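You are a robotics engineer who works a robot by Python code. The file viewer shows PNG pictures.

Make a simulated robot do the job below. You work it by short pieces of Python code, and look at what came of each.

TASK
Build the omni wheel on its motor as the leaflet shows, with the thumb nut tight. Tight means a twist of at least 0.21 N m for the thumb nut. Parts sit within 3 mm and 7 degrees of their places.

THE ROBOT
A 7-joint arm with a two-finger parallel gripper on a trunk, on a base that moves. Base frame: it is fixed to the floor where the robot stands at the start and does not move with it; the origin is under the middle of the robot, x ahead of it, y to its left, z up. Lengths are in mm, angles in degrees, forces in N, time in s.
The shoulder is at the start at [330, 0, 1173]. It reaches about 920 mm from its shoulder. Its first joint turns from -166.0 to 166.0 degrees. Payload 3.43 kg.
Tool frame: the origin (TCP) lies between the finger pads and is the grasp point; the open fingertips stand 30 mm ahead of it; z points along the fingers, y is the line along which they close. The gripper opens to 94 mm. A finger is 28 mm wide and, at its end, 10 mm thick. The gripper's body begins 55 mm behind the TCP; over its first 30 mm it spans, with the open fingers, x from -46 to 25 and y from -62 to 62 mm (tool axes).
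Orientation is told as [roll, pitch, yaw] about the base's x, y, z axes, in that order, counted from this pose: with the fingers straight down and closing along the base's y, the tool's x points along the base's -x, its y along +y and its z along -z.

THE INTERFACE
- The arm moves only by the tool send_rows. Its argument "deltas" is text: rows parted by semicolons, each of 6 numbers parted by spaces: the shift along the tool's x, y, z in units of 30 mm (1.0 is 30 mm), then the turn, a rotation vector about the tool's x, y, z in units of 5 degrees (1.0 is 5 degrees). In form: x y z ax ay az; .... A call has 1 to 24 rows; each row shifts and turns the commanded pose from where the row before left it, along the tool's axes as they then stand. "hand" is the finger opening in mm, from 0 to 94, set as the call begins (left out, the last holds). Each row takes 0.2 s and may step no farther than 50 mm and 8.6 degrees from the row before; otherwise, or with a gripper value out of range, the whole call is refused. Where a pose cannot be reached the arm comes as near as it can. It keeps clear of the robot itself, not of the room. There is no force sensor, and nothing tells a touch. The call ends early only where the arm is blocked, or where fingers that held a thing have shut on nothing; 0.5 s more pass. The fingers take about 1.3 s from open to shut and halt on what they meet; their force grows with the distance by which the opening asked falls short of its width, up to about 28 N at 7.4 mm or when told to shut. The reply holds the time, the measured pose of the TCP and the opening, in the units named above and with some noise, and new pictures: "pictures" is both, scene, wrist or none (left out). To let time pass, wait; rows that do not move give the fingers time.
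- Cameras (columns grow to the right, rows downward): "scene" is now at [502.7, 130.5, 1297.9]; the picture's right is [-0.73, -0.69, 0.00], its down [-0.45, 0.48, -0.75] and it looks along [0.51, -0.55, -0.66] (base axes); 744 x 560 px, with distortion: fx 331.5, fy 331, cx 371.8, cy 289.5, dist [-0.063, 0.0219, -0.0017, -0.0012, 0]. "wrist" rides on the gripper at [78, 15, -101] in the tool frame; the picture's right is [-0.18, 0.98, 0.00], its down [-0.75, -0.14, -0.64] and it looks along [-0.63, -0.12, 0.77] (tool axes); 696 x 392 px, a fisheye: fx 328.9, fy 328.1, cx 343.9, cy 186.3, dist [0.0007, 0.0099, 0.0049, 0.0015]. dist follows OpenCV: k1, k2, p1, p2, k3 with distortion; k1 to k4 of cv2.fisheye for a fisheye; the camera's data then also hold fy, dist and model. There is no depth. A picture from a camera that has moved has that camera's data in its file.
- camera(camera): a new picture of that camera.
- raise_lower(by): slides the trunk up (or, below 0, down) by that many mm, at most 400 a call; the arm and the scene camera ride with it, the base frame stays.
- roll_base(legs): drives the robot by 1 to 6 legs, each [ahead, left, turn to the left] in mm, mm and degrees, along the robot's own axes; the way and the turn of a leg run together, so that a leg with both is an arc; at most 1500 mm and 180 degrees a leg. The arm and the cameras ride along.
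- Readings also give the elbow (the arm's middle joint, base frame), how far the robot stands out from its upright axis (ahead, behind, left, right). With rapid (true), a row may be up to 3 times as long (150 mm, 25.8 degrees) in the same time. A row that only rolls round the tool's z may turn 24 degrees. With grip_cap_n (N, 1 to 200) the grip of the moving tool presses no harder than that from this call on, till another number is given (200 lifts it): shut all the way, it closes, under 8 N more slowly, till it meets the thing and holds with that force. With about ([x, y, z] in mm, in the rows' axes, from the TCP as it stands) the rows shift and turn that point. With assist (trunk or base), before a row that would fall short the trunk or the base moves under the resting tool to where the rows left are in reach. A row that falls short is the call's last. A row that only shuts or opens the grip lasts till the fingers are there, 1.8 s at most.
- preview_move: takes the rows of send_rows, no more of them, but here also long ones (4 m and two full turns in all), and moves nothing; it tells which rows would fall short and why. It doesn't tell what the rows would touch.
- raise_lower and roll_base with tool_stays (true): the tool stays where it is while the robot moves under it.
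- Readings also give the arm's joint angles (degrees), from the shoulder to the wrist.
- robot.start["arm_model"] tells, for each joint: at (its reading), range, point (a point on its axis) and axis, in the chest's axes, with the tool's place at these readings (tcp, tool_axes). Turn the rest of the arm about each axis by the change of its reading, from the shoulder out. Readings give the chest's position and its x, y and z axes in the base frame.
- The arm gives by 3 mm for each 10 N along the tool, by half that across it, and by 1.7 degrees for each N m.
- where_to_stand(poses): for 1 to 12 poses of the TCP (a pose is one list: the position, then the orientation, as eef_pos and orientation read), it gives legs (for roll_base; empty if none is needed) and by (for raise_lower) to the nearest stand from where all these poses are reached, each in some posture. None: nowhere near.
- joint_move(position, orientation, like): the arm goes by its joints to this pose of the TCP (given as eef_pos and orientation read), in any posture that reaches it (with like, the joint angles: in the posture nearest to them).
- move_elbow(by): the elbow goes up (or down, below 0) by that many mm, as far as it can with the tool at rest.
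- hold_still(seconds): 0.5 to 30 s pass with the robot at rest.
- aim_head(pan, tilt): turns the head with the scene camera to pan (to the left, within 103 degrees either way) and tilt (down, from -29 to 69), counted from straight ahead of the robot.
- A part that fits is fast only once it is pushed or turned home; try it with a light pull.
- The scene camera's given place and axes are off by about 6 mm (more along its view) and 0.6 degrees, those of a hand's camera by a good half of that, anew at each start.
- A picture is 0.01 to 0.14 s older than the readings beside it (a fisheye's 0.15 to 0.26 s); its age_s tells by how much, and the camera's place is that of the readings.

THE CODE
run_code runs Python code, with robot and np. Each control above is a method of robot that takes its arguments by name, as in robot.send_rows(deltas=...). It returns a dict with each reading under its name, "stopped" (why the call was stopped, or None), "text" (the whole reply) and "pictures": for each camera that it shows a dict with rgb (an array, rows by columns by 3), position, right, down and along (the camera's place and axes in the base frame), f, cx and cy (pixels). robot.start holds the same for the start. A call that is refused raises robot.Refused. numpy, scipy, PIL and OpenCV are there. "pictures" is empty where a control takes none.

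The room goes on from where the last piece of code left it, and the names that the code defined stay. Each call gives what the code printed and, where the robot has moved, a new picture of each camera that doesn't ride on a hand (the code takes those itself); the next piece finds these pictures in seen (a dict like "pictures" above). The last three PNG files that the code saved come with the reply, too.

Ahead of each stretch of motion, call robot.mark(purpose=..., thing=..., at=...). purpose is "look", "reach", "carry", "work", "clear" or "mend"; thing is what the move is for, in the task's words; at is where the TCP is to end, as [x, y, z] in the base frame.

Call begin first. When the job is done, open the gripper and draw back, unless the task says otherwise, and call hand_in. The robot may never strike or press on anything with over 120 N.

Request:
begin()

```text
The code runs in /workdir/runs/start0.
time: 0.0
eef_pos: [181.5, -357.9, 1206.7]
orientation: [0.0, -0.1, 0.1]
gripper_width: 94.0
joint angles: [55.1, 107.9, 57.8, 122.6, 56.5, 105.2, -7.4]
elbow: [502.0, -301.0, 1306.0]
trunk travel left (down, up): [-368.0, 242.0]
robot x, y, heading: [-2.2, -0.5, 0.3]
stands out: [576.0, 450.0, 290.0, 419.0]
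chest position: [329.6, 0.0, 1172.7]
chest axes: [[1.0, 0.0, -0.0001], [0.0, 1.0, 0.0001], [0.0001, -0.0001, 1.0]]
head pan, tilt: [-46.7, 41.5]
at 0 s; pictures: scene
```

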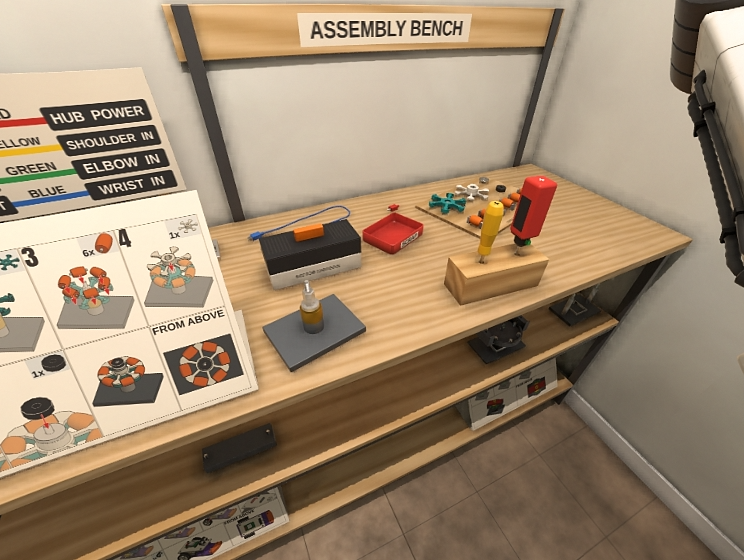

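```python
import json, cv2
from PIL import Image
s=robot.start
for k,v in s.items():
    if k!='pictures': print(k, v)
for n,p in s['pictures'].items():
    print(n,{k:(v if k!='rgb' else v.shape) for k,v in p.items()})
r=robot.camera(camera='wrist')
print(r['text'])
Image.fromarray(r['pictures']['wrist']['rgb']).save('w.png')
im=s['pictures']['scene']['rgb']
Image.fromarray(im).resize((1488,1120),Image.LANCZOS).save('s.png')
```

```text
stopped None
text time: 0.0
eef_pos: [181.5, -357.9, 1206.7]
orientation: [0.0, -0.1, 0.1]
gripper_width: 94.0
joint angles: [55.1, 107.9, 57.8, 122.6, 56.5, 105.2, -7.4]
elbow: [502.0, -301.0, 1306.0]
trunk travel left (down, up): [-368.0, 242.0]
robot x, y, heading: [-2.2, -0.5, 0.3]
stands out: [576.0, 450.0, 290.0, 419.0]
chest position: [329.6, 0.0, 1172.7]
chest axes: [[1.0, 0.0, -0.0001], [0.0, 1.0, 0.0001], [0.0001, -0.0001, 1.0]]
head pan, tilt: [-46.7, 41.5]
time 0.0
eef_pos [181.5, -357.9, 1206.7]
orientation [0.0, -0.1, 0.1]
gripper_width 94.0
joint angles [55.1, 107.9, 57.8, 122.6, 56.5, 105.2, -7.4]
elbow [502.0, -301.0, 1306.0]
trunk travel left (down, up) [-368.0, 242.0]
robot x, y, heading [-2.2, -0.5, 0.3]
stands out [576.0, 450.0, 290.0, 419.0]
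chest position [329.6, 0.0, 1172.7]
chest axes [[1.0, 0.0, -0.0001], [0.0, 1.0, 0.0001], [0.0001, -0.0001, 1.0]]
head pan, tilt [-46.7, 41.5]
arm_model {'at': [55.05, 107.94, 57.79, 122.56, 56.51, 105.17, -7.43], 'range': [[-164.0, 164.0], [-66.0, 124.0], [-147.0, 147.0], [2.0, 147.0], [-164.0, 164.0], [-115.0, 115.0], [-172.0, 172.0]], 'point': [[-0.1, 0.1, 100.2], [-0.1, 0.1, 0.2], [60.5, -86.7, 34.5], [172.5, -302.3, 133.6], [73.1, -320.9, 181.1], [-149.4, -357.1, 239.6], [-149.4, -357.1, 169.6]], 'axis': [[0.0001, -0.0001, -1.0], [-0.8197, -0.5728, 0.0], [0.5449, -0.7798, 0.3082], [-0.2876, -0.519, -0.8049], [-0.9571, 0.1247, 0.2615], [-0.1292, -0.9916, 0.0001], [0.0001, -0.0001, -1.0]], 'slides': [False, False, False, False, False, False, False], 'tcp': [-149.4, -357.2, 34.6], 'tool_axes': [[-1.0, -0.0002, -0.0001], [-0.0002, 1.0, -0.0001], [0.0001, -0.0001, -1.0]]}
scene {'position': array([ 502.7,  130.5, 1297.9]), 'right': array([-0.7283, -0.6852,  0.    ]), 'down': array([-0.4539,  0.4824, -0.7491]), 'along': array([ 0.5133, -0.5456, -0.6624]), 'f': 331.5, 'cx': 371.8, 'cy': 289.5, 'fy': 331.0, 'dist': array([-0.063 ,  0.0219, -0.0017, -0.0012,  0.    ]), 'model': 'radial', 'age_s': 0.11, 'rgb': (560, 744, 3)}
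wrist {'position': array([ 103.6, -342.7, 1307.1]), 'right': array([1.837e-01, 9.830e-01, 2.000e-04]), 'down': array([ 0.7539, -0.141 ,  0.6417]), 'along': array([ 0.6308, -0.1177, -0.767 ]), 'f': 328.9, 'cx': 343.9, 'cy': 186.3, 'fy': 328.1, 'dist': array([0.0007, 0.0099, 0.0049, 0.0015]), 'model': 'fisheye', 'age_s': 0.184, 'rgb': (392, 696, 3)}
taken
at 0 s; pictures: w.png, s.png
```

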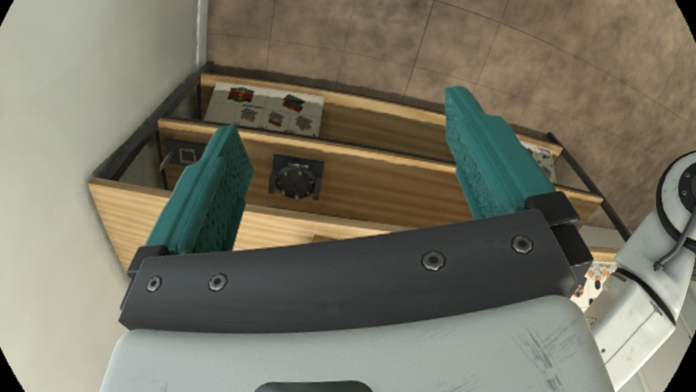

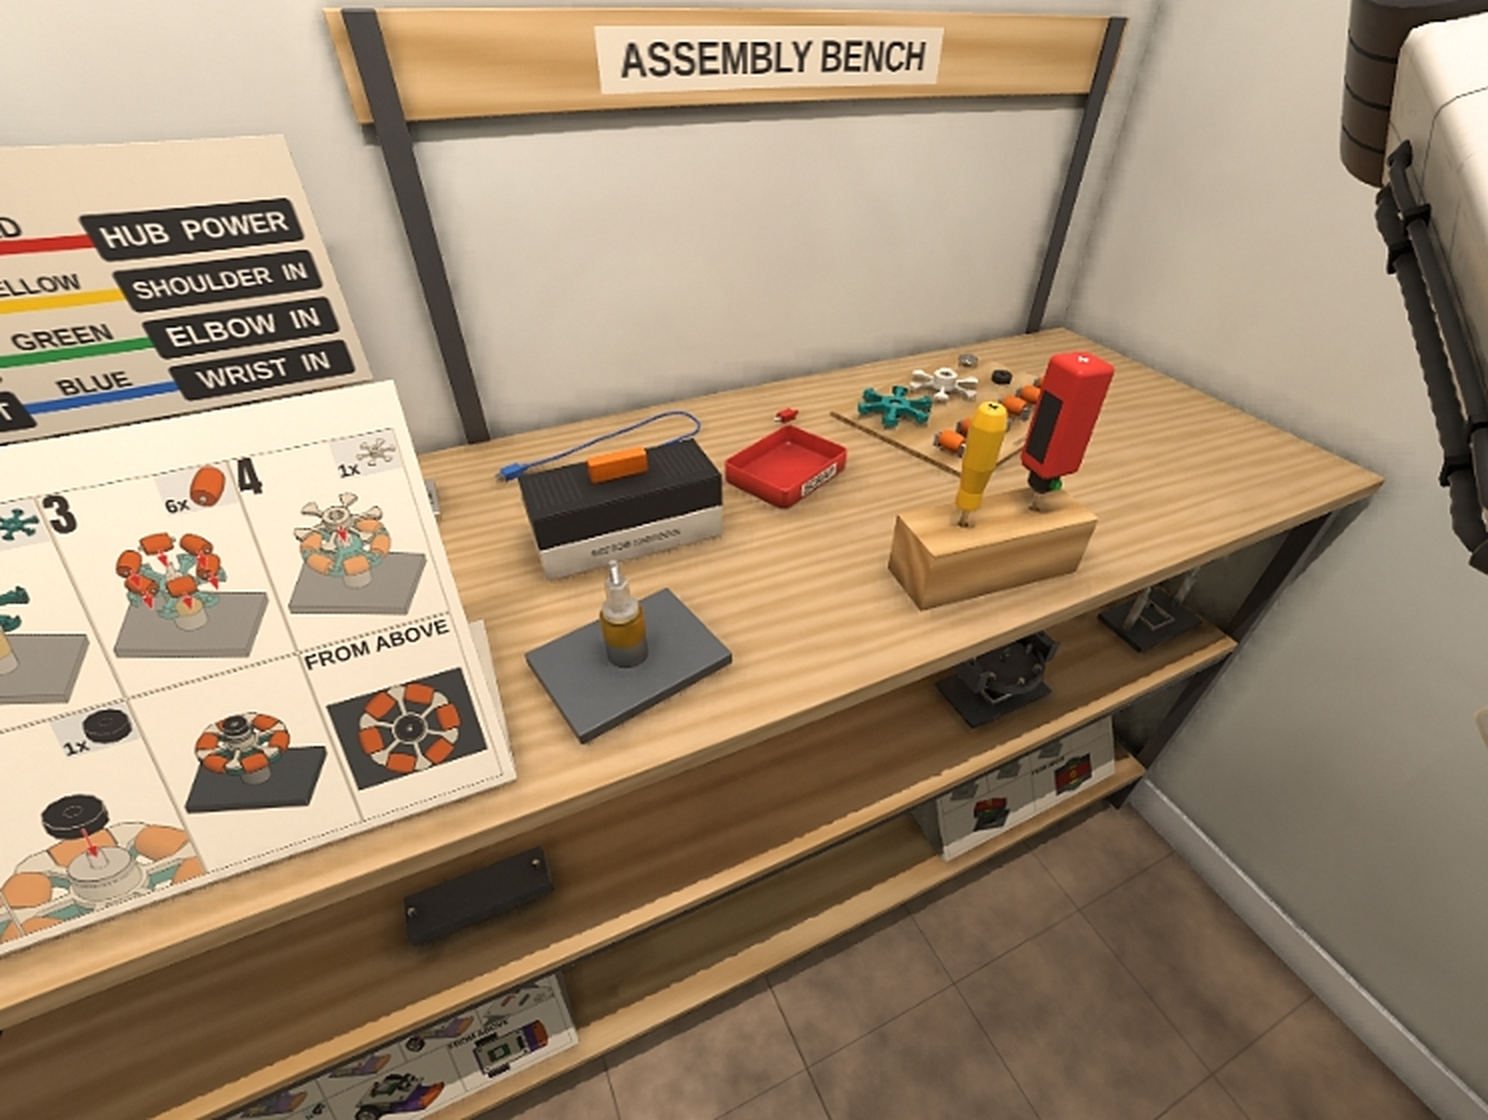

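```python
S0=s['pictures']['scene']
robot.mark(purpose='look',thing='leaflet',at=s['eef_pos'])
r=robot.aim_head(pan=0,tilt=42)
print(r['text'])
S1=r['pictures']['scene']
print({k:v for k,v in S1.items() if k!='rgb'})
Image.fromarray(S1['rgb']).resize((1488,1120),Image.LANCZOS).save('s.png')
```

```text
time: 1.5
eef_pos: [181.6, -357.9, 1206.7]
orientation: [0.0, -0.1, 0.1]
gripper_width: 94.0
joint angles: [55.1, 107.9, 57.8, 122.6, 56.5, 105.2, -7.4]
elbow: [502.0, -301.0, 1306.0]
trunk travel left (down, up): [-368.0, 242.0]
robot x, y, heading: [-2.2, -0.5, 0.3]
stands out: [576.0, 450.0, 290.0, 419.0]
chest position: [329.6, 0.0, 1172.7]
chest axes: [[1.0, 0.0, -0.0001], [0.0, 1.0, 0.0001], [0.0001, -0.0001, 1.0]]
head pan, tilt: [0.0, 42.0]
{'position': array([ 530.1,  194.8, 1297. ]), 'right': array([-8.e-04, -1.e+00, -1.e-04]), 'down': array([-6.693e-01,  6.000e-04, -7.430e-01]), 'along': array([ 7.430e-01, -5.000e-04, -6.693e-01]), 'f': 331.5, 'cx': 371.8, 'cy': 289.5, 'fy': 331.0, 'dist': array([-0.063 ,  0.0219, -0.0017, -0.0012,  0.    ]), 'model': 'radial', 'age_s': 0.089}
at 2 s; pictures: scene, s.png
```

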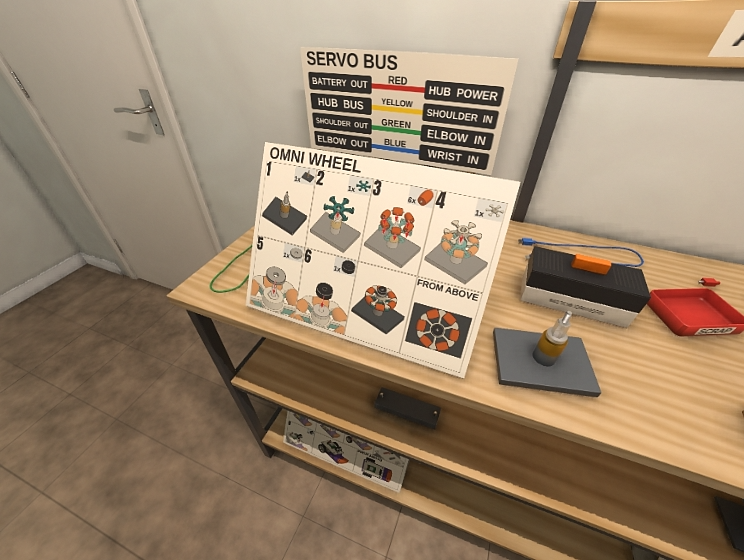

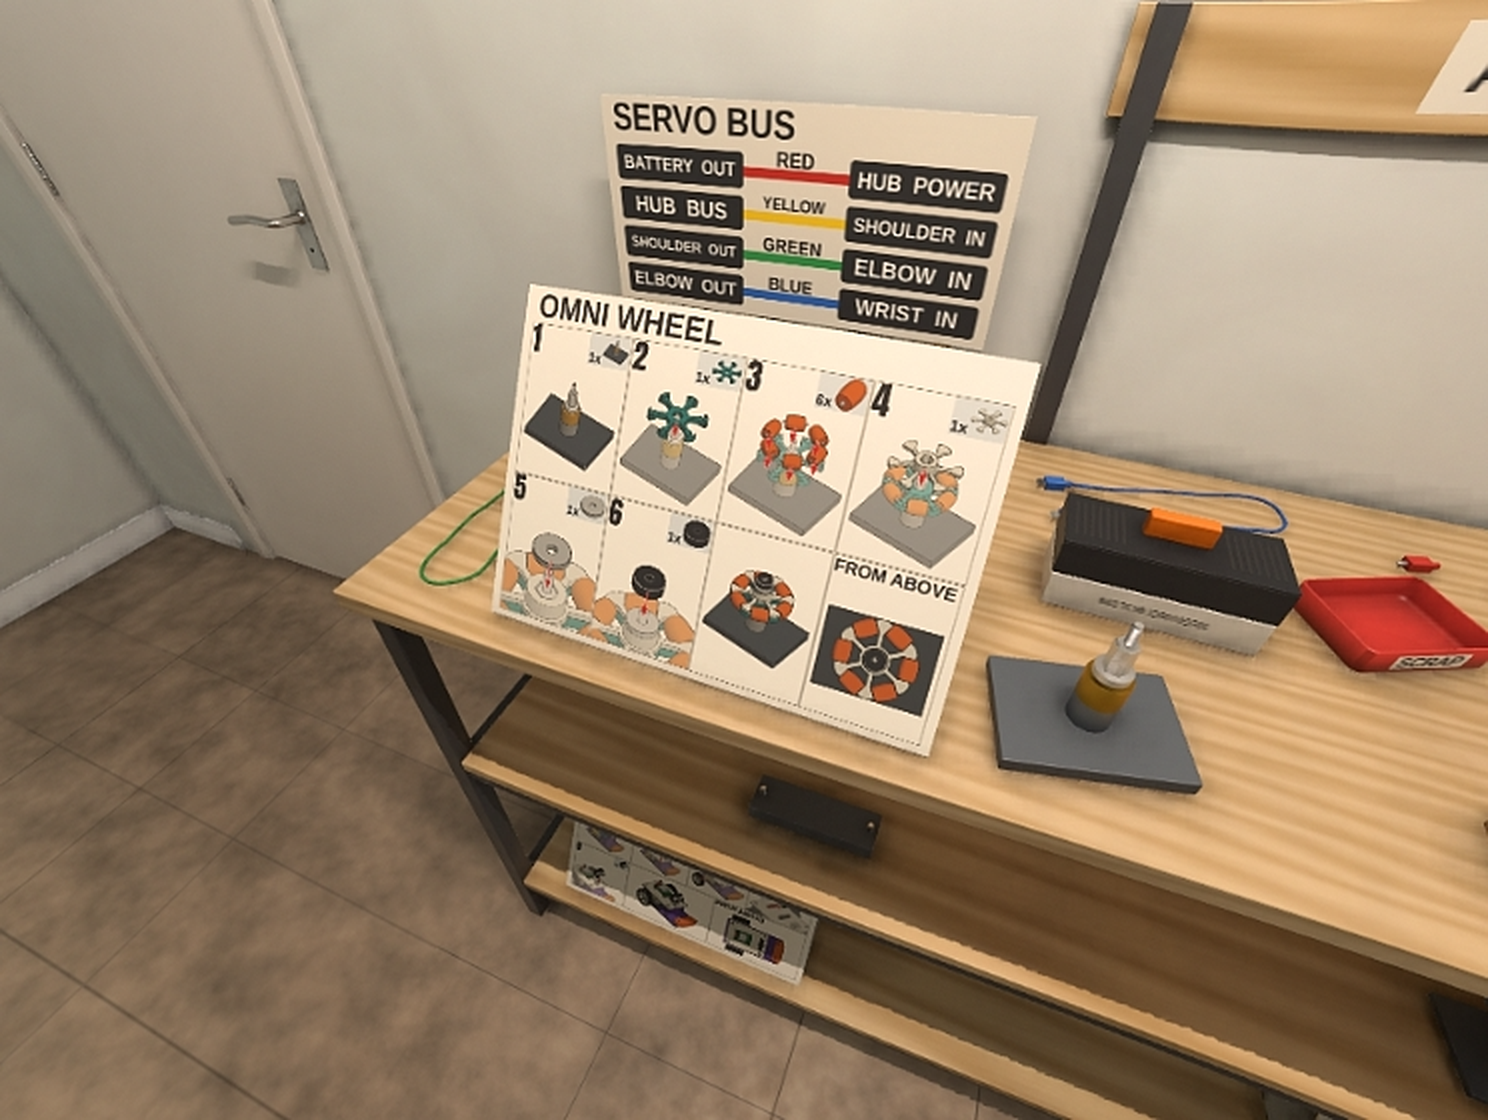

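```python
def avgpic(cam,n=8):
    ims=[];p=None
    for i in range(n):
        p=robot.camera(camera=cam)['pictures'][cam]
        ims.append(p['rgb'].astype(np.float32))
    q=dict(p); q['rgb']=np.clip(np.mean(ims,0)+.5,0,255).astype(np.uint8)
    return q
def crop(p,x0,y0,x1,y1,sc,name,grid=None):
    im=p['rgb'] if isinstance(p,dict) else p
    c=cv2.resize(im[y0:y1,x0:x1],None,fx=sc,fy=sc,interpolation=cv2.INTER_CUBIC)
    c=np.ascontiguousarray(c)
    if grid:
        for x in range((x0//grid+1)*grid,x1,grid):
            X=int((x-x0+.5)*sc); cv2.line(c,(X,0),(X,8),(255,0,255),1); cv2.putText(c,str(x),(X-12,20),0,0.4,(255,0,255),1)
        for y in range((y0//grid+1)*grid,y1,grid):
            Y=int((y-y0+.5)*sc); cv2.line(c,(0,Y),(8,Y),(255,0,255),1); cv2.putText(c,str(y),(10,Y+4),0,0.4,(255,0,255),1)
    Image.fromarray(c).save(name)
S1=avgpic('scene')
crop(S1,240,135,525,385,5,'a.png')
crop(S0,0,185,270,480,4,'b.png')
crop(S0,400,160,580,260,8,'c.png',20)
```

```text
at 2 s; pictures: a.png, b.png, c.png
```

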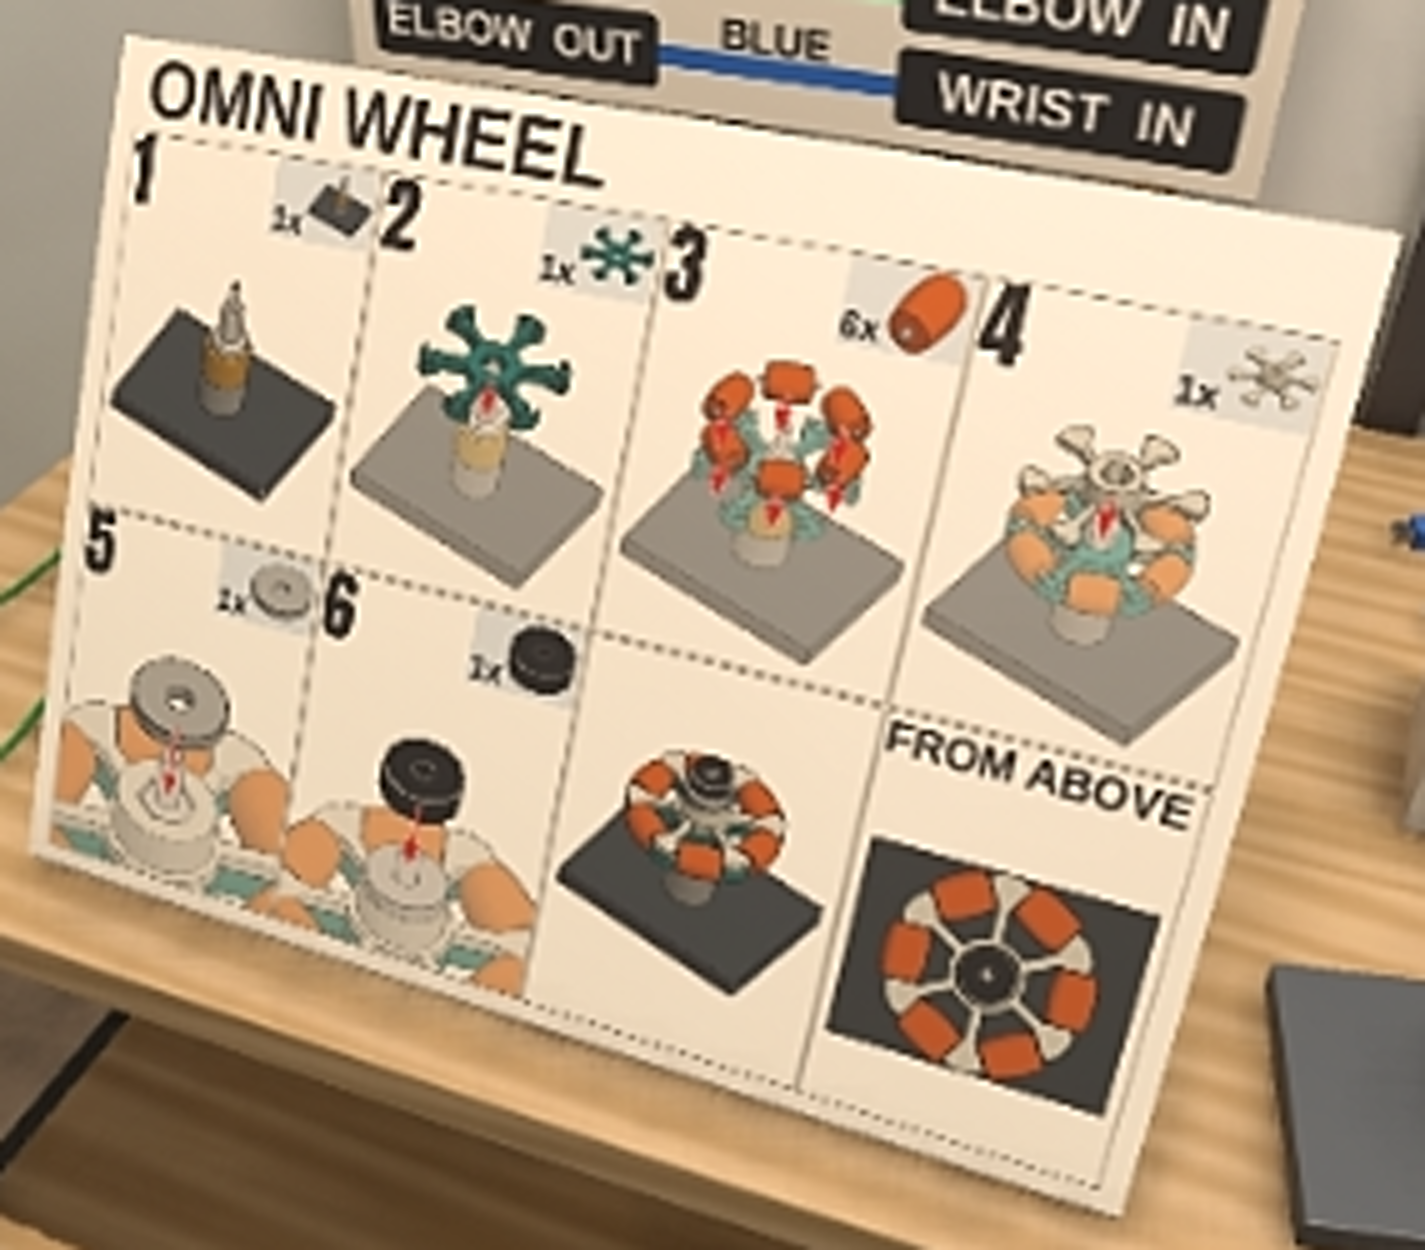

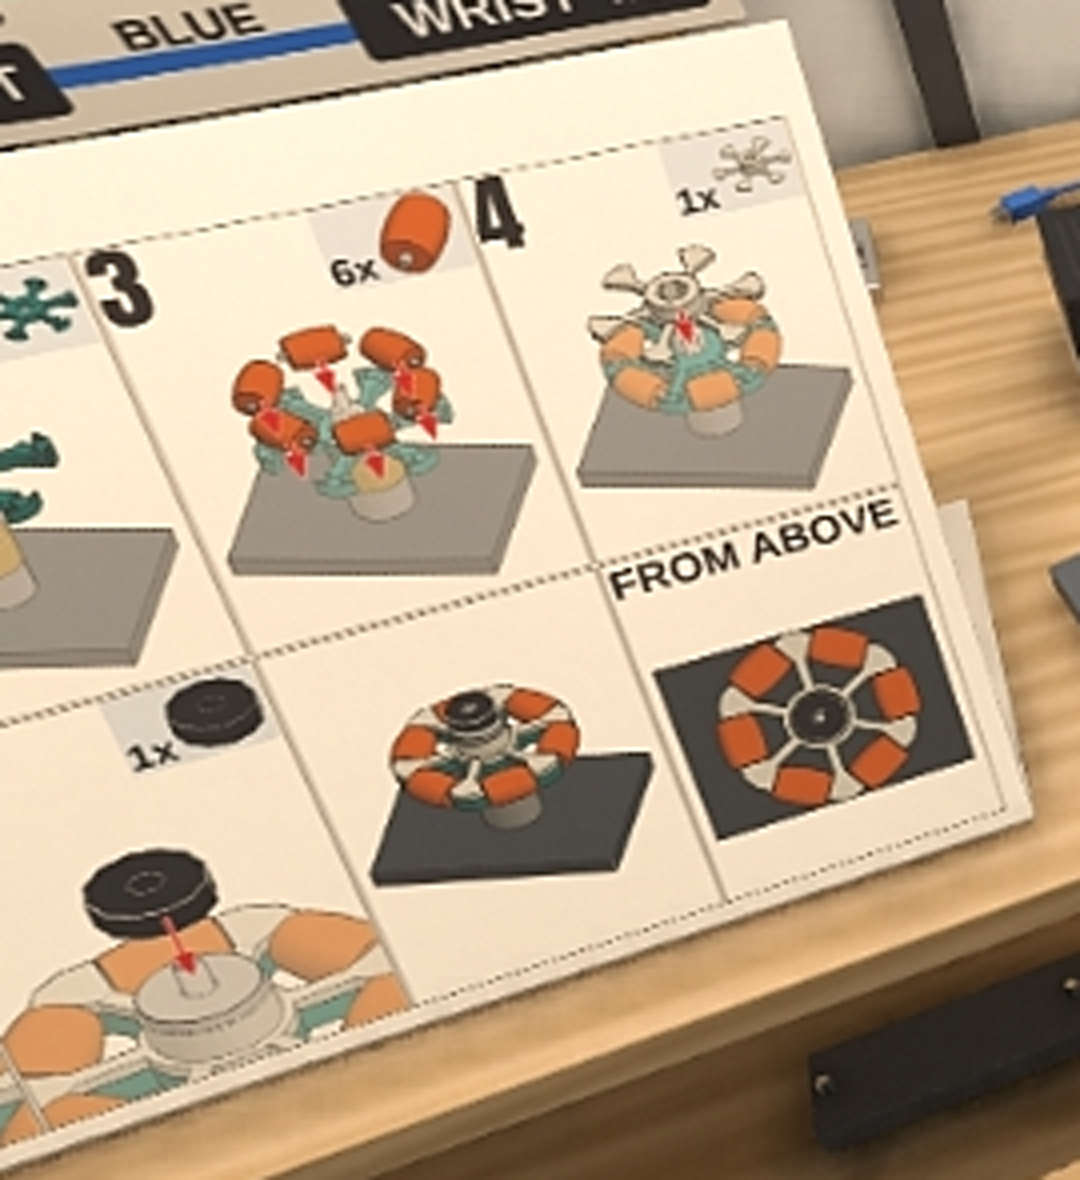

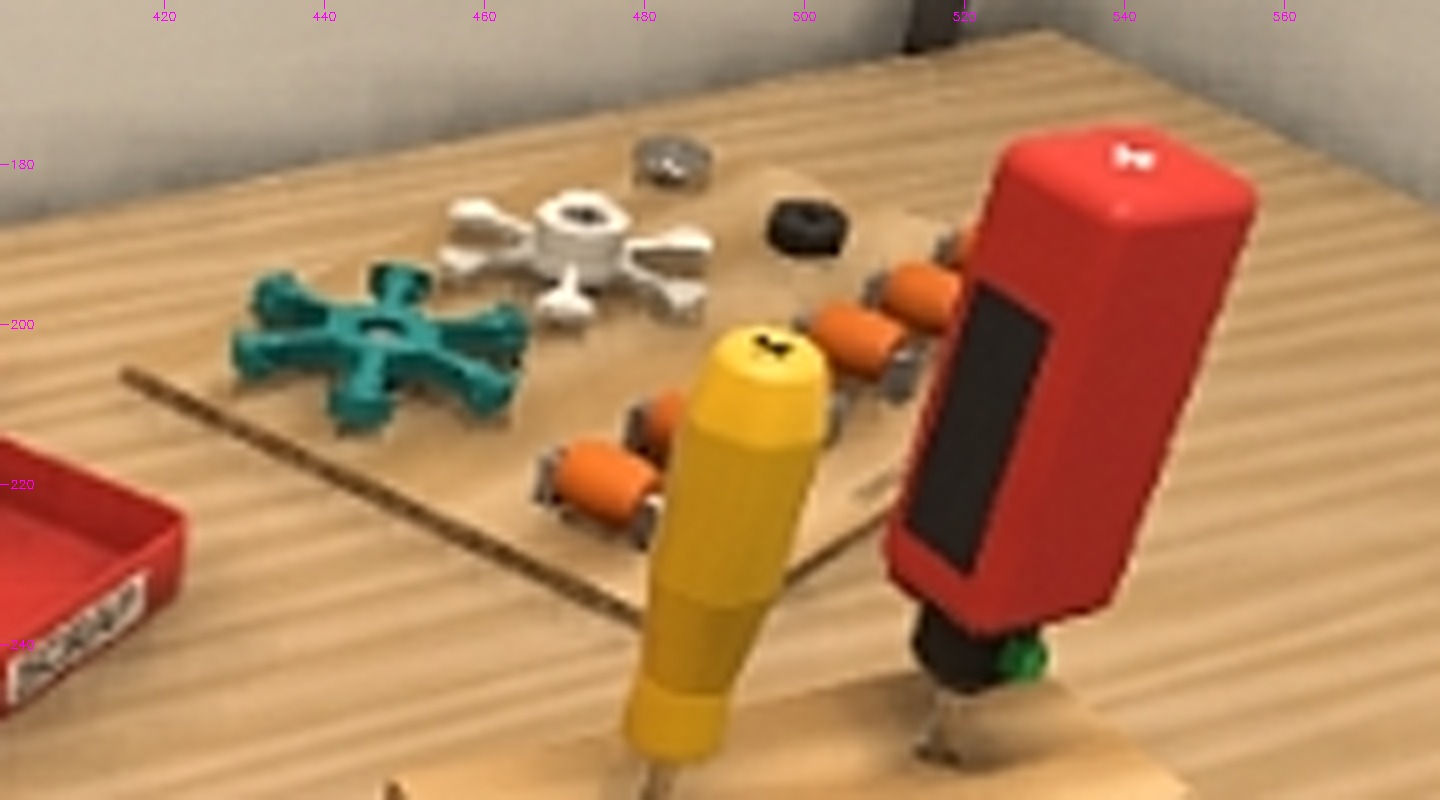

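```python
from scipy.spatial.transform import Rotation as Rot
from scipy.optimize import least_squares
np.set_printoptions(precision=2,suppress=True,linewidth=160)
def camR(p):
    R=np.array([p['right'],p['down'],p['along']],float)
    u,_,vt=np.linalg.svd(R); return u@vt
def Kof(p): return np.array([[p['f'],0,p['cx']],[0,p['fy'],p['cy']],[0,0,1.]])
def raysc(p,uv):
    uv=np.asarray(uv,float).reshape(-1,1,2)
    if p['model']=='fisheye':
        x=(uv[:,0,0]-p['cx'])/p['f']; y=(uv[:,0,1]-p['cy'])/p['fy']; td=np.hypot(x,y); t=td.copy(); k=p['dist']
        for i in range(12):
            f=t*(1+k[0]*t**2+k[1]*t**4+k[2]*t**6+k[3]*t**8)-td
            t=t-f/(1+3*k[0]*t**2+5*k[1]*t**4+7*k[2]*t**6+9*k[3]*t**8)
        s_=np.sin(t)/np.maximum(td,1e-12)
        return np.c_[x*s_,y*s_,np.cos(t)]
    n=cv2.undistortPointsIter(uv,Kof(p),np.array(p['dist']),None,None,(3,50,1e-9))[:,0]
    d=np.c_[n,np.ones(len(n))]; return d/np.linalg.norm(d,axis=1)[:,None]
def rays(p,uv): return raysc(p,uv)@camR(p)
def onz(p,uv,z):
    d=rays(p,uv); o=np.array(p['position']); P=o+d*((z-o[2])/d[:,2])[:,None]
    return P[0] if np.ndim(uv)==1 else P
def projc(p,c):
    k=p['dist']
    if p['model']=='fisheye':
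        r=np.hypot(c[:,0],c[:,1]); t=np.arctan2(r,c[:,2]); td=t*(1+k[0]*t**2+k[1]*t**4+k[2]*t**6+k[3]*t**8)
        s_=td/np.maximum(r,1e-12); x=c[:,0]*s_; y=c[:,1]*s_
    else:
        a=c[:,0]/c[:,2]; b=c[:,1]/c[:,2]; r2=a*a+b*b; g=1+k[0]*r2+k[1]*r2**2+k[4]*r2**3
        x=a*g+2*k[2]*a*b+k[3]*(r2+2*a*a); y=b*g+k[2]*(r2+2*b*b)+2*k[3]*a*b
    return np.c_[p['f']*x+p['cx'],p['fy']*y+p['cy']]
def proj(p,P):
    P1=np.asarray(P,float).reshape(-1,3)
    uv=projc(p,(P1-p['position'])@camR(p).T)
    return uv[0] if np.ndim(P)==1 else uv
def tri(obs):
    A=np.zeros((3,3));b=np.zeros(3)
    for p,uv in obs:
        d=rays(p,uv)[0]; M=np.eye(3)-np.outer(d,d); A+=M; b+=M@p['position']
    X=np.linalg.solve(A,b)
    return X,[np.round(proj(p,X)-uv,1) for p,uv in obs]
h=lambda x,y:((x+.5)/2-.5,(y+.5)/2-.5)
for a,b in [((527,657),(988,657)),((582,737),(999,762)),((732,655),(1202,786)),((614,563),(1139,626)),((394,380),(1039,363)),((516,778),(929,755)),((786,415),(1417,563)),((503,474),(1041,482))]:
    print(tri([(S0,h(*a)),(S1,h(*b))]))
print('floor leg',onz(S0,h(1118,810),0),onz(S1,h(540,915),0))
for z in (850,880,900):
    print(z,onz(S0,h(1384,481),z),onz(S0,h(1062,328),z),onz(S1,h(335,592),z))
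```

```text
(array([931.35, -30.47, 838.38]), [array([-0.1, -0.2]), array([-0. ,  0.2])])
(array([828.5 , -15.29, 826.57]), [array([0.1, 0.5]), array([ 0.1, -0.5])])
(array([ 787.48, -155.94,  850.36]), [array([-0.1, -0.3]), array([-0.1,  0.4])])
(array([862.48, -97.4 , 950.84]), [array([0. , 0.1]), array([ 0. , -0.1])])
(array([ 988.38,  -20.74, 1096.46]), [array([0., 0.]), array([ 0., -0.])])
(array([819.39,  49.72, 850.24]), [array([-0.1, -0.2]), array([-0.1,  0.2])])
(array([1064.5 , -556.26,  837.57]), [array([-0. , -0.1]), array([-0. ,  0.1])])
(array([1261.99, -200.5 ,  813.4 ]), [array([0.1, 0.6]), array([ 0.2, -0.6])])
floor leg [ 402.14 -943.04    0.  ] [1017.53  580.86    0.  ]
850 [ 377.46 -943.68  850.  ] [  902.35 -1155.43   850.  ] [1007.21  605.63  850.  ]
880 [ 385.85 -871.73  880.  ] [  875.58 -1069.3    880.  ] [975.19 578.06 880.  ]
900 [ 391.45 -823.77  900.  ] [  857.74 -1011.88   900.  ] [953.84 559.67 900.  ]
at 2 s; pictures: none, as the robot has not moved
```

```python
def ortho(p,cx,cy,z,half,res,name=None,grid=50,hy=None):
    hy=hy or half
    xs=np.arange(cx+half,cx-half,-res); ys=np.arange(cy+hy,cy-hy,-res)
    X,Y=np.meshgrid(xs,ys,indexing='ij')
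    P=np.c_[X.ravel(),Y.ravel(),np.full(X.size,z)]
    c=(P-p['position'])@camR(p).T
    uv=projc(p,c); uv[c[:,2]<0.3*np.linalg.norm(c,axis=1)]=-10
    uv=uv.reshape(*X.shape,2).astype(np.float32)
    im=cv2.remap(p['rgb'],uv[...,0],uv[...,1],cv2.INTER_CUBIC)
    if grid:
        for x in np.arange(np.ceil(xs[-1]/grid)*grid,xs[0],grid):
            i=int(round((xs[0]-x)/res)); cv2.putText(im,str(int(x)),(2,i+4),0,0.4,(255,0,255),1)
            for y in np.arange(np.ceil(ys[-1]/grid)*grid,ys[0],grid):
                j=int(round((ys[0]-y)/res)); cv2.drawMarker(im,(j,i),(255,0,255),0,5,1)
        for y in np.arange(np.ceil(ys[-1]/grid)*grid,ys[0],grid):
            j=int(round((ys[0]-y)/res)); cv2.putText(im,str(int(y)),(j-16,12),0,0.4,(255,0,255),1)
    if name: Image.fromarray(im).save(name)
    return im
_=ortho(S0,650,-450,842,600,1.2,'a.png',100,800)
```

```text
at 2 s; pictures: a.png
```

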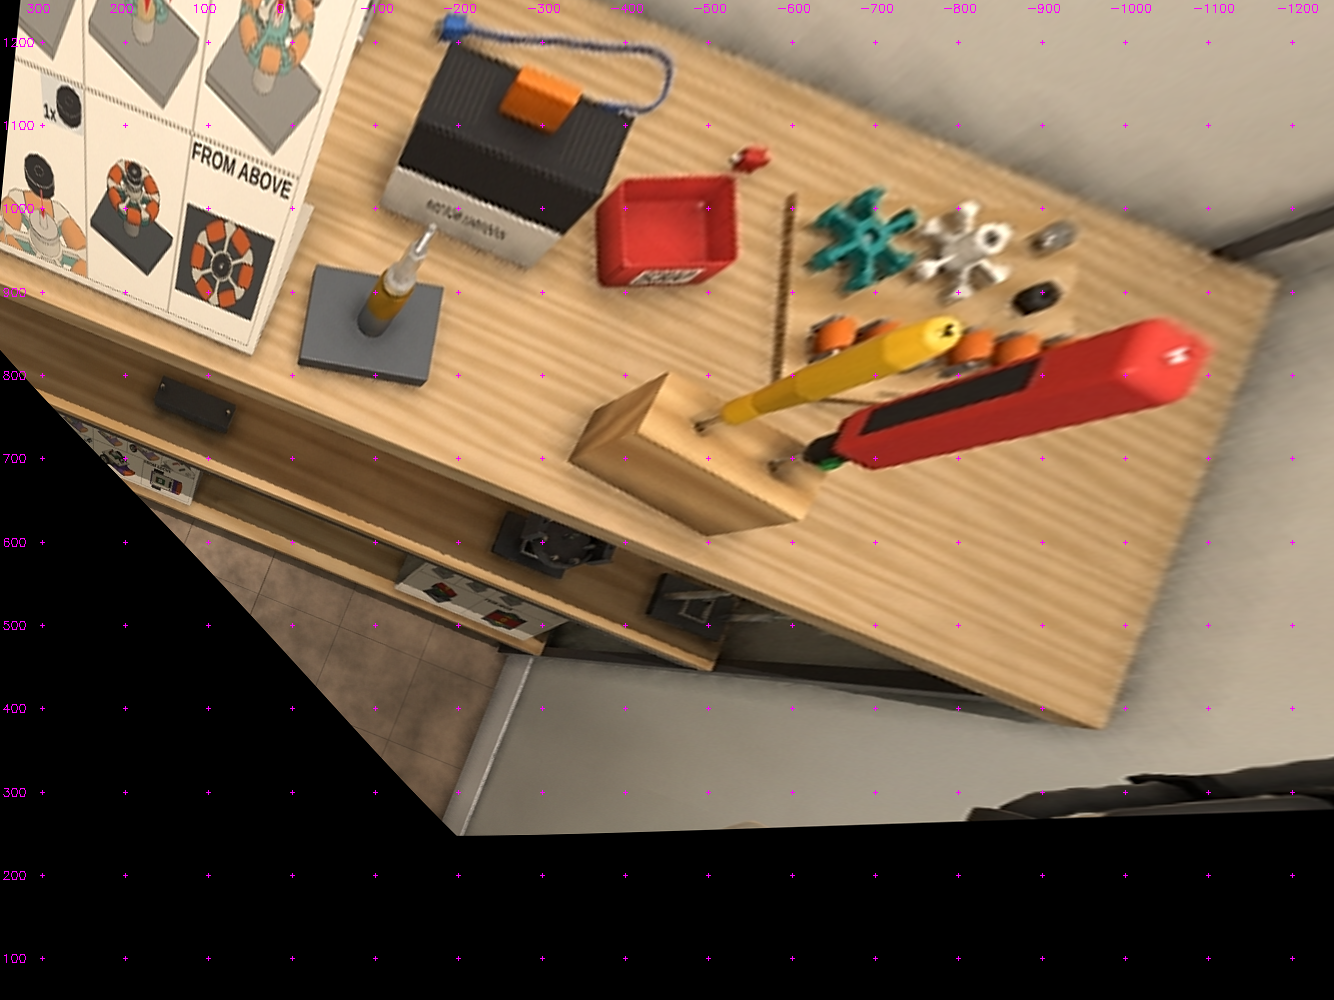

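```python
poses=[[862,-97,940,0,0,0],[862,-97,1030,0,0,0],[950,-680,880,0,0,-5],[950,-890,880,0,0,-20],[820,-890,890,0,0,-5],[835,-640,890,0,0,-5]]
r=robot.where_to_stand(poses=poses); print(r['text'])
print(tri([(S0,h(617,458)),(S1,h(1186,520))]))
crop(S1,480,295,620,405,9,'a.png',20)
crop(S0,255,270,375,380,9,'b.png',20)
W0=avgpic('wrist')
crop(W0,100,60,620,300,3,'c.png',20)
```

```text
legs: [[225.0, -525.0, 0.0]]
by: 0.0
(array([1014.17, -218.35,  934.28]), [array([-0.1, -0.2]), array([-0.1,  0.2])])
at 2 s; pictures: scene, a.png, b.png, c.png
```

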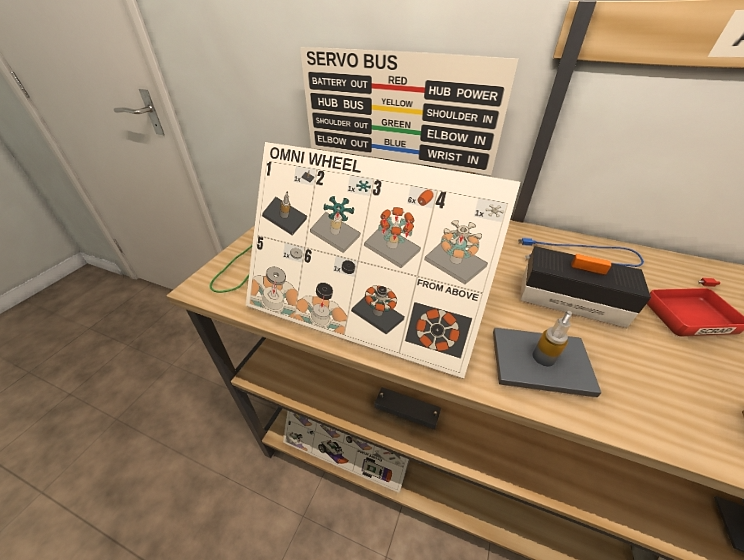

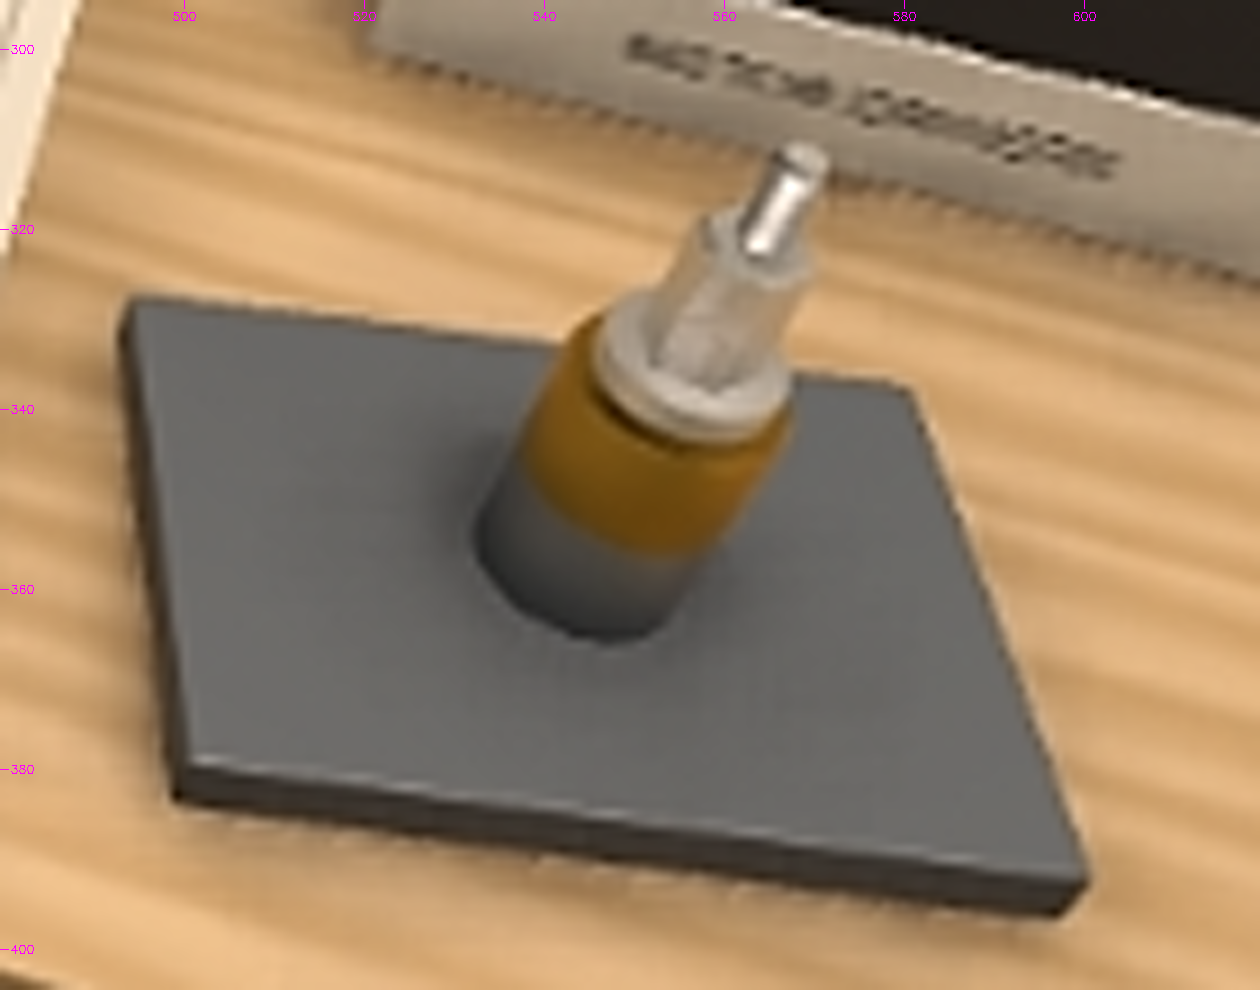

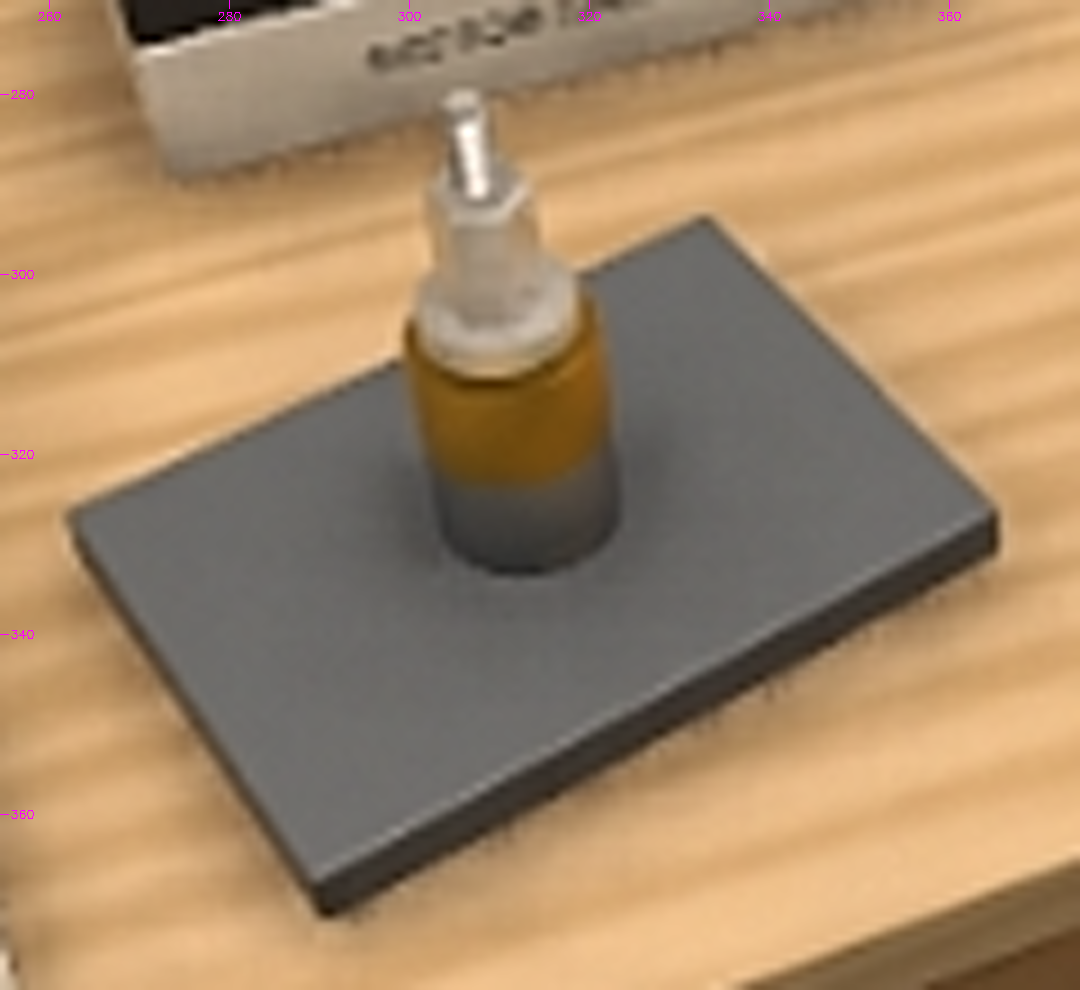

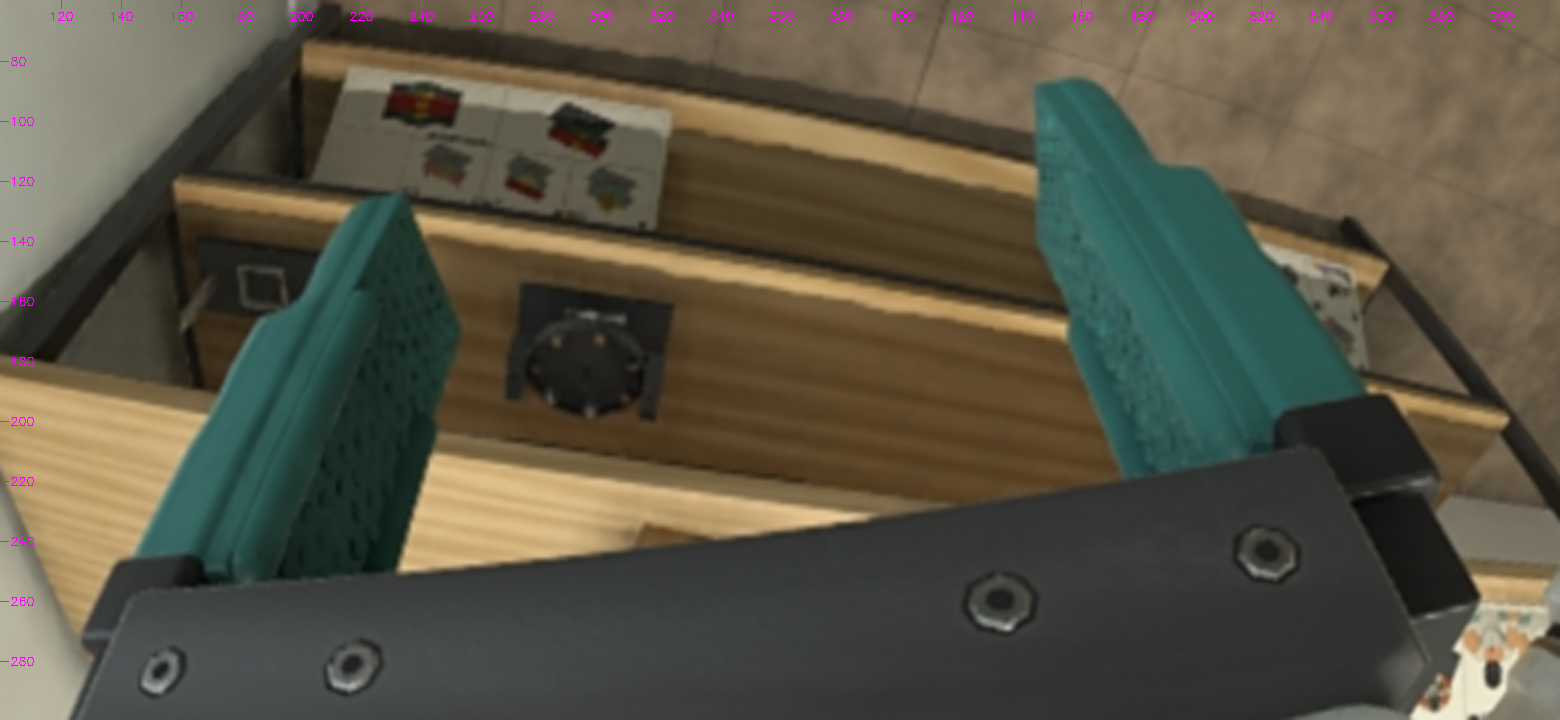

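```python
n_=np.array([0.926,-0.377,0]); l_=np.array([0.377,0.926,0])
for uv in [(1150,828),(1300,975),(1440,1112)]:
    P=onz(S0,h(*uv),0); print(P,P@n_,P@l_)
for uv in [(207,60),(209,5)]:
    P=onz(W0,uv,0); print('w',P,P@n_,P@l_)
for uv in [(250,0),(344,0),(400,0),(450,0),(500,0),(550,0)]:
    print(onz(W0,uv,0),onz(W0,uv,250))
print(rays(S0,h(1482,725)))
R0=np.diag([-1.,1,-1])
def toolR(o): return Rot.from_euler('xyz',o,degrees=True).as_matrix()@R0
Rt=toolR(s['orientation']); pt=np.array(s['eef_pos'])
def intool(p,pt,Rt):
    q=dict(p); q['position']=Rt.T@(p['position']-pt)
    for k in ('right','down','along'): q[k]=Rt.T@p[k]
    return q
WT=intool(W0,pt,Rt); print({k:np.round(WT[k],4).tolist() for k in ('position','right','down','along')})
def ony(p,uv,y):
    d=rays(p,uv)[0]; return p['position']+d*(y-p['position'][1])/d[1]
c3=lambda x,y:(100+(x+.5)/3-.5,60+(y+.5)/3-.5)
for uv in [(402,196),(460,328),(372,292),(432,415),(265,578)]: print(ony(WT,c3(*uv),-47))
for uv in [(1036,88),(1039,243),(1072,175),(1070,325)]: print(ony(WT,c3(*uv),47))
```

```text
[ 334.51 -947.29    0.  ] 666.8823270961886 -751.08404012531
[  27.69 -838.12    0.  ] 341.6094977904677 -765.656558935331
[-171.59 -763.19    0.  ] 128.82496843873358 -771.4007313828074
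w [ 378.89 -988.25    0.  ] 723.4219144829473 -772.2760878985204
w [ 153.82 -897.63    0.  ] 480.84784713937677 -773.2161217437775
[ 185.91 -727.46    0.  ] [ 170.18 -653.89  250.  ]
[ 271.38 -373.47    0.  ] [ 239.31 -367.6   250.  ]
[ 304.08 -162.03    0.  ] [ 265.75 -196.6   250.  ]
[323.15  36.52   0.  ] [281.17 -36.03 250.  ]
[332.82 252.33   0.  ] [288.99 138.5  250.  ]
[332.65 495.18   0.  ] [288.86 334.91 250.  ]
[[-0.29 -0.79 -0.54]]
{'position': [77.5982, 15.2358, -100.5356], 'right': [-0.1853, 0.9827, 0.0001], 'down': [-0.7548, -0.1423, -0.6404], 'along': [-0.6293, -0.1188, 0.7681]}
[ 18.44 -47.    26.7 ]
[ -7.89 -47.    27.55]
[ 14.74 -47.     6.27]
[ -8.42 -47.     6.42]
[ 11.78 -47.   -41.59]
[19.73 47.   23.82]
[-6.47 47.   24.24]
[15.12 47.    6.51]
[-8.82 47.    6.3 ]
at 2 s; pictures: none, as the robot has not moved
```

```python
robot.mark(purpose='reach',thing='lower hub half',at=[950,-680,900])
r=robot.raise_lower(by=80); print(r['stopped'])
r=robot.roll_base(legs=[[183,-371,-10]]); print(r['text'])
```

```text
None
time: 5.8
eef_pos: [265.9, -774.2, 1286.1]
orientation: [0.0, 0.0, -10.1]
gripper_width: 94.0
joint angles: [55.0, 108.1, 57.8, 122.5, 56.4, 105.1, -7.3]
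elbow: [593.3, -776.4, 1386.7]
trunk travel left (down, up): [-447.0, 163.0]
robot x, y, heading: [152.0, -392.3, -10.0]
stands out: [577.0, 450.0, 337.0, 420.0]
chest position: [476.3, -448.6, 1252.2]
chest axes: [[0.9842, -0.1771, -0.0002], [0.1771, 0.9842, 0.0002], [0.0002, -0.0002, 1.0]]
head pan, tilt: [0.0, 42.0]
at 6 s; pictures: scene
```

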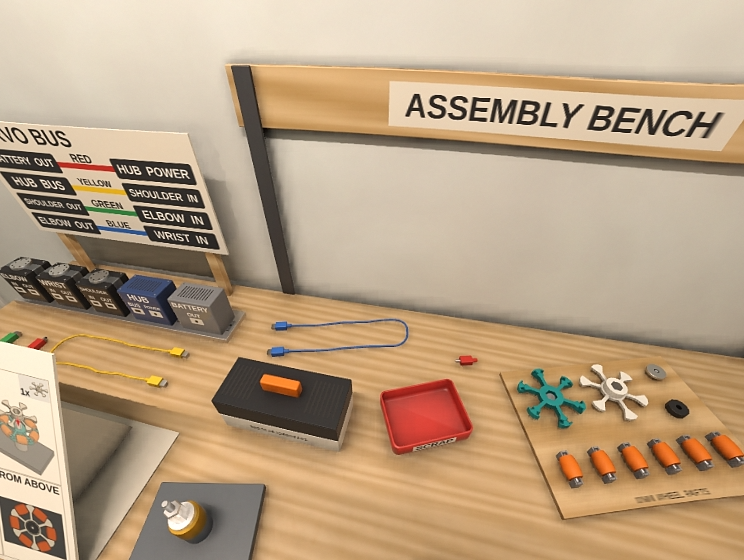

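```python
S2=avgpic('scene')
robot.mark(purpose='look',thing='omni wheel parts and motor',at=r['eef_pos'])
r=robot.aim_head(pan=-8,tilt=62); print(r['text'])
S3=avgpic('scene',12)
crop(S2,490,345,744,525,6,'a.png',20)
crop(S2,140,480,240,560,10,'b.png',20)
print({k:v for k,v in S3.items() if k!='rgb'})
```

```text
time: 7.0
eef_pos: [265.9, -774.1, 1286.9]
orientation: [0.0, 0.0, -10.1]
gripper_width: 94.0
joint angles: [55.0, 108.1, 57.8, 122.5, 56.5, 105.1, -7.3]
elbow: [588.0, -778.3, 1387.4]
trunk travel left (down, up): [-447.0, 163.0]
robot x, y, heading: [149.4, -389.7, -10.0]
stands out: [577.0, 450.0, 337.0, 420.0]
chest position: [475.7, -447.7, 1252.2]
chest axes: [[0.9843, -0.1767, -0.0001], [0.1767, 0.9843, 0.0001], [0.0001, -0.0001, 1.0]]
head pan, tilt: [-8.0, 62.0]
{'position': array([ 684.3, -297.1, 1349.1]), 'right': array([-0.31, -0.95, -0.  ]), 'down': array([-0.84,  0.28, -0.47]), 'along': array([ 0.45, -0.15, -0.88]), 'f': 331.5, 'cx': 371.8, 'cy': 289.5, 'fy': 331.0, 'dist': array([-0.06,  0.02, -0.  , -0.  ,  0.  ]), 'model': 'radial', 'age_s': 0.088}
at 7 s; pictures: scene, a.png, b.png
```

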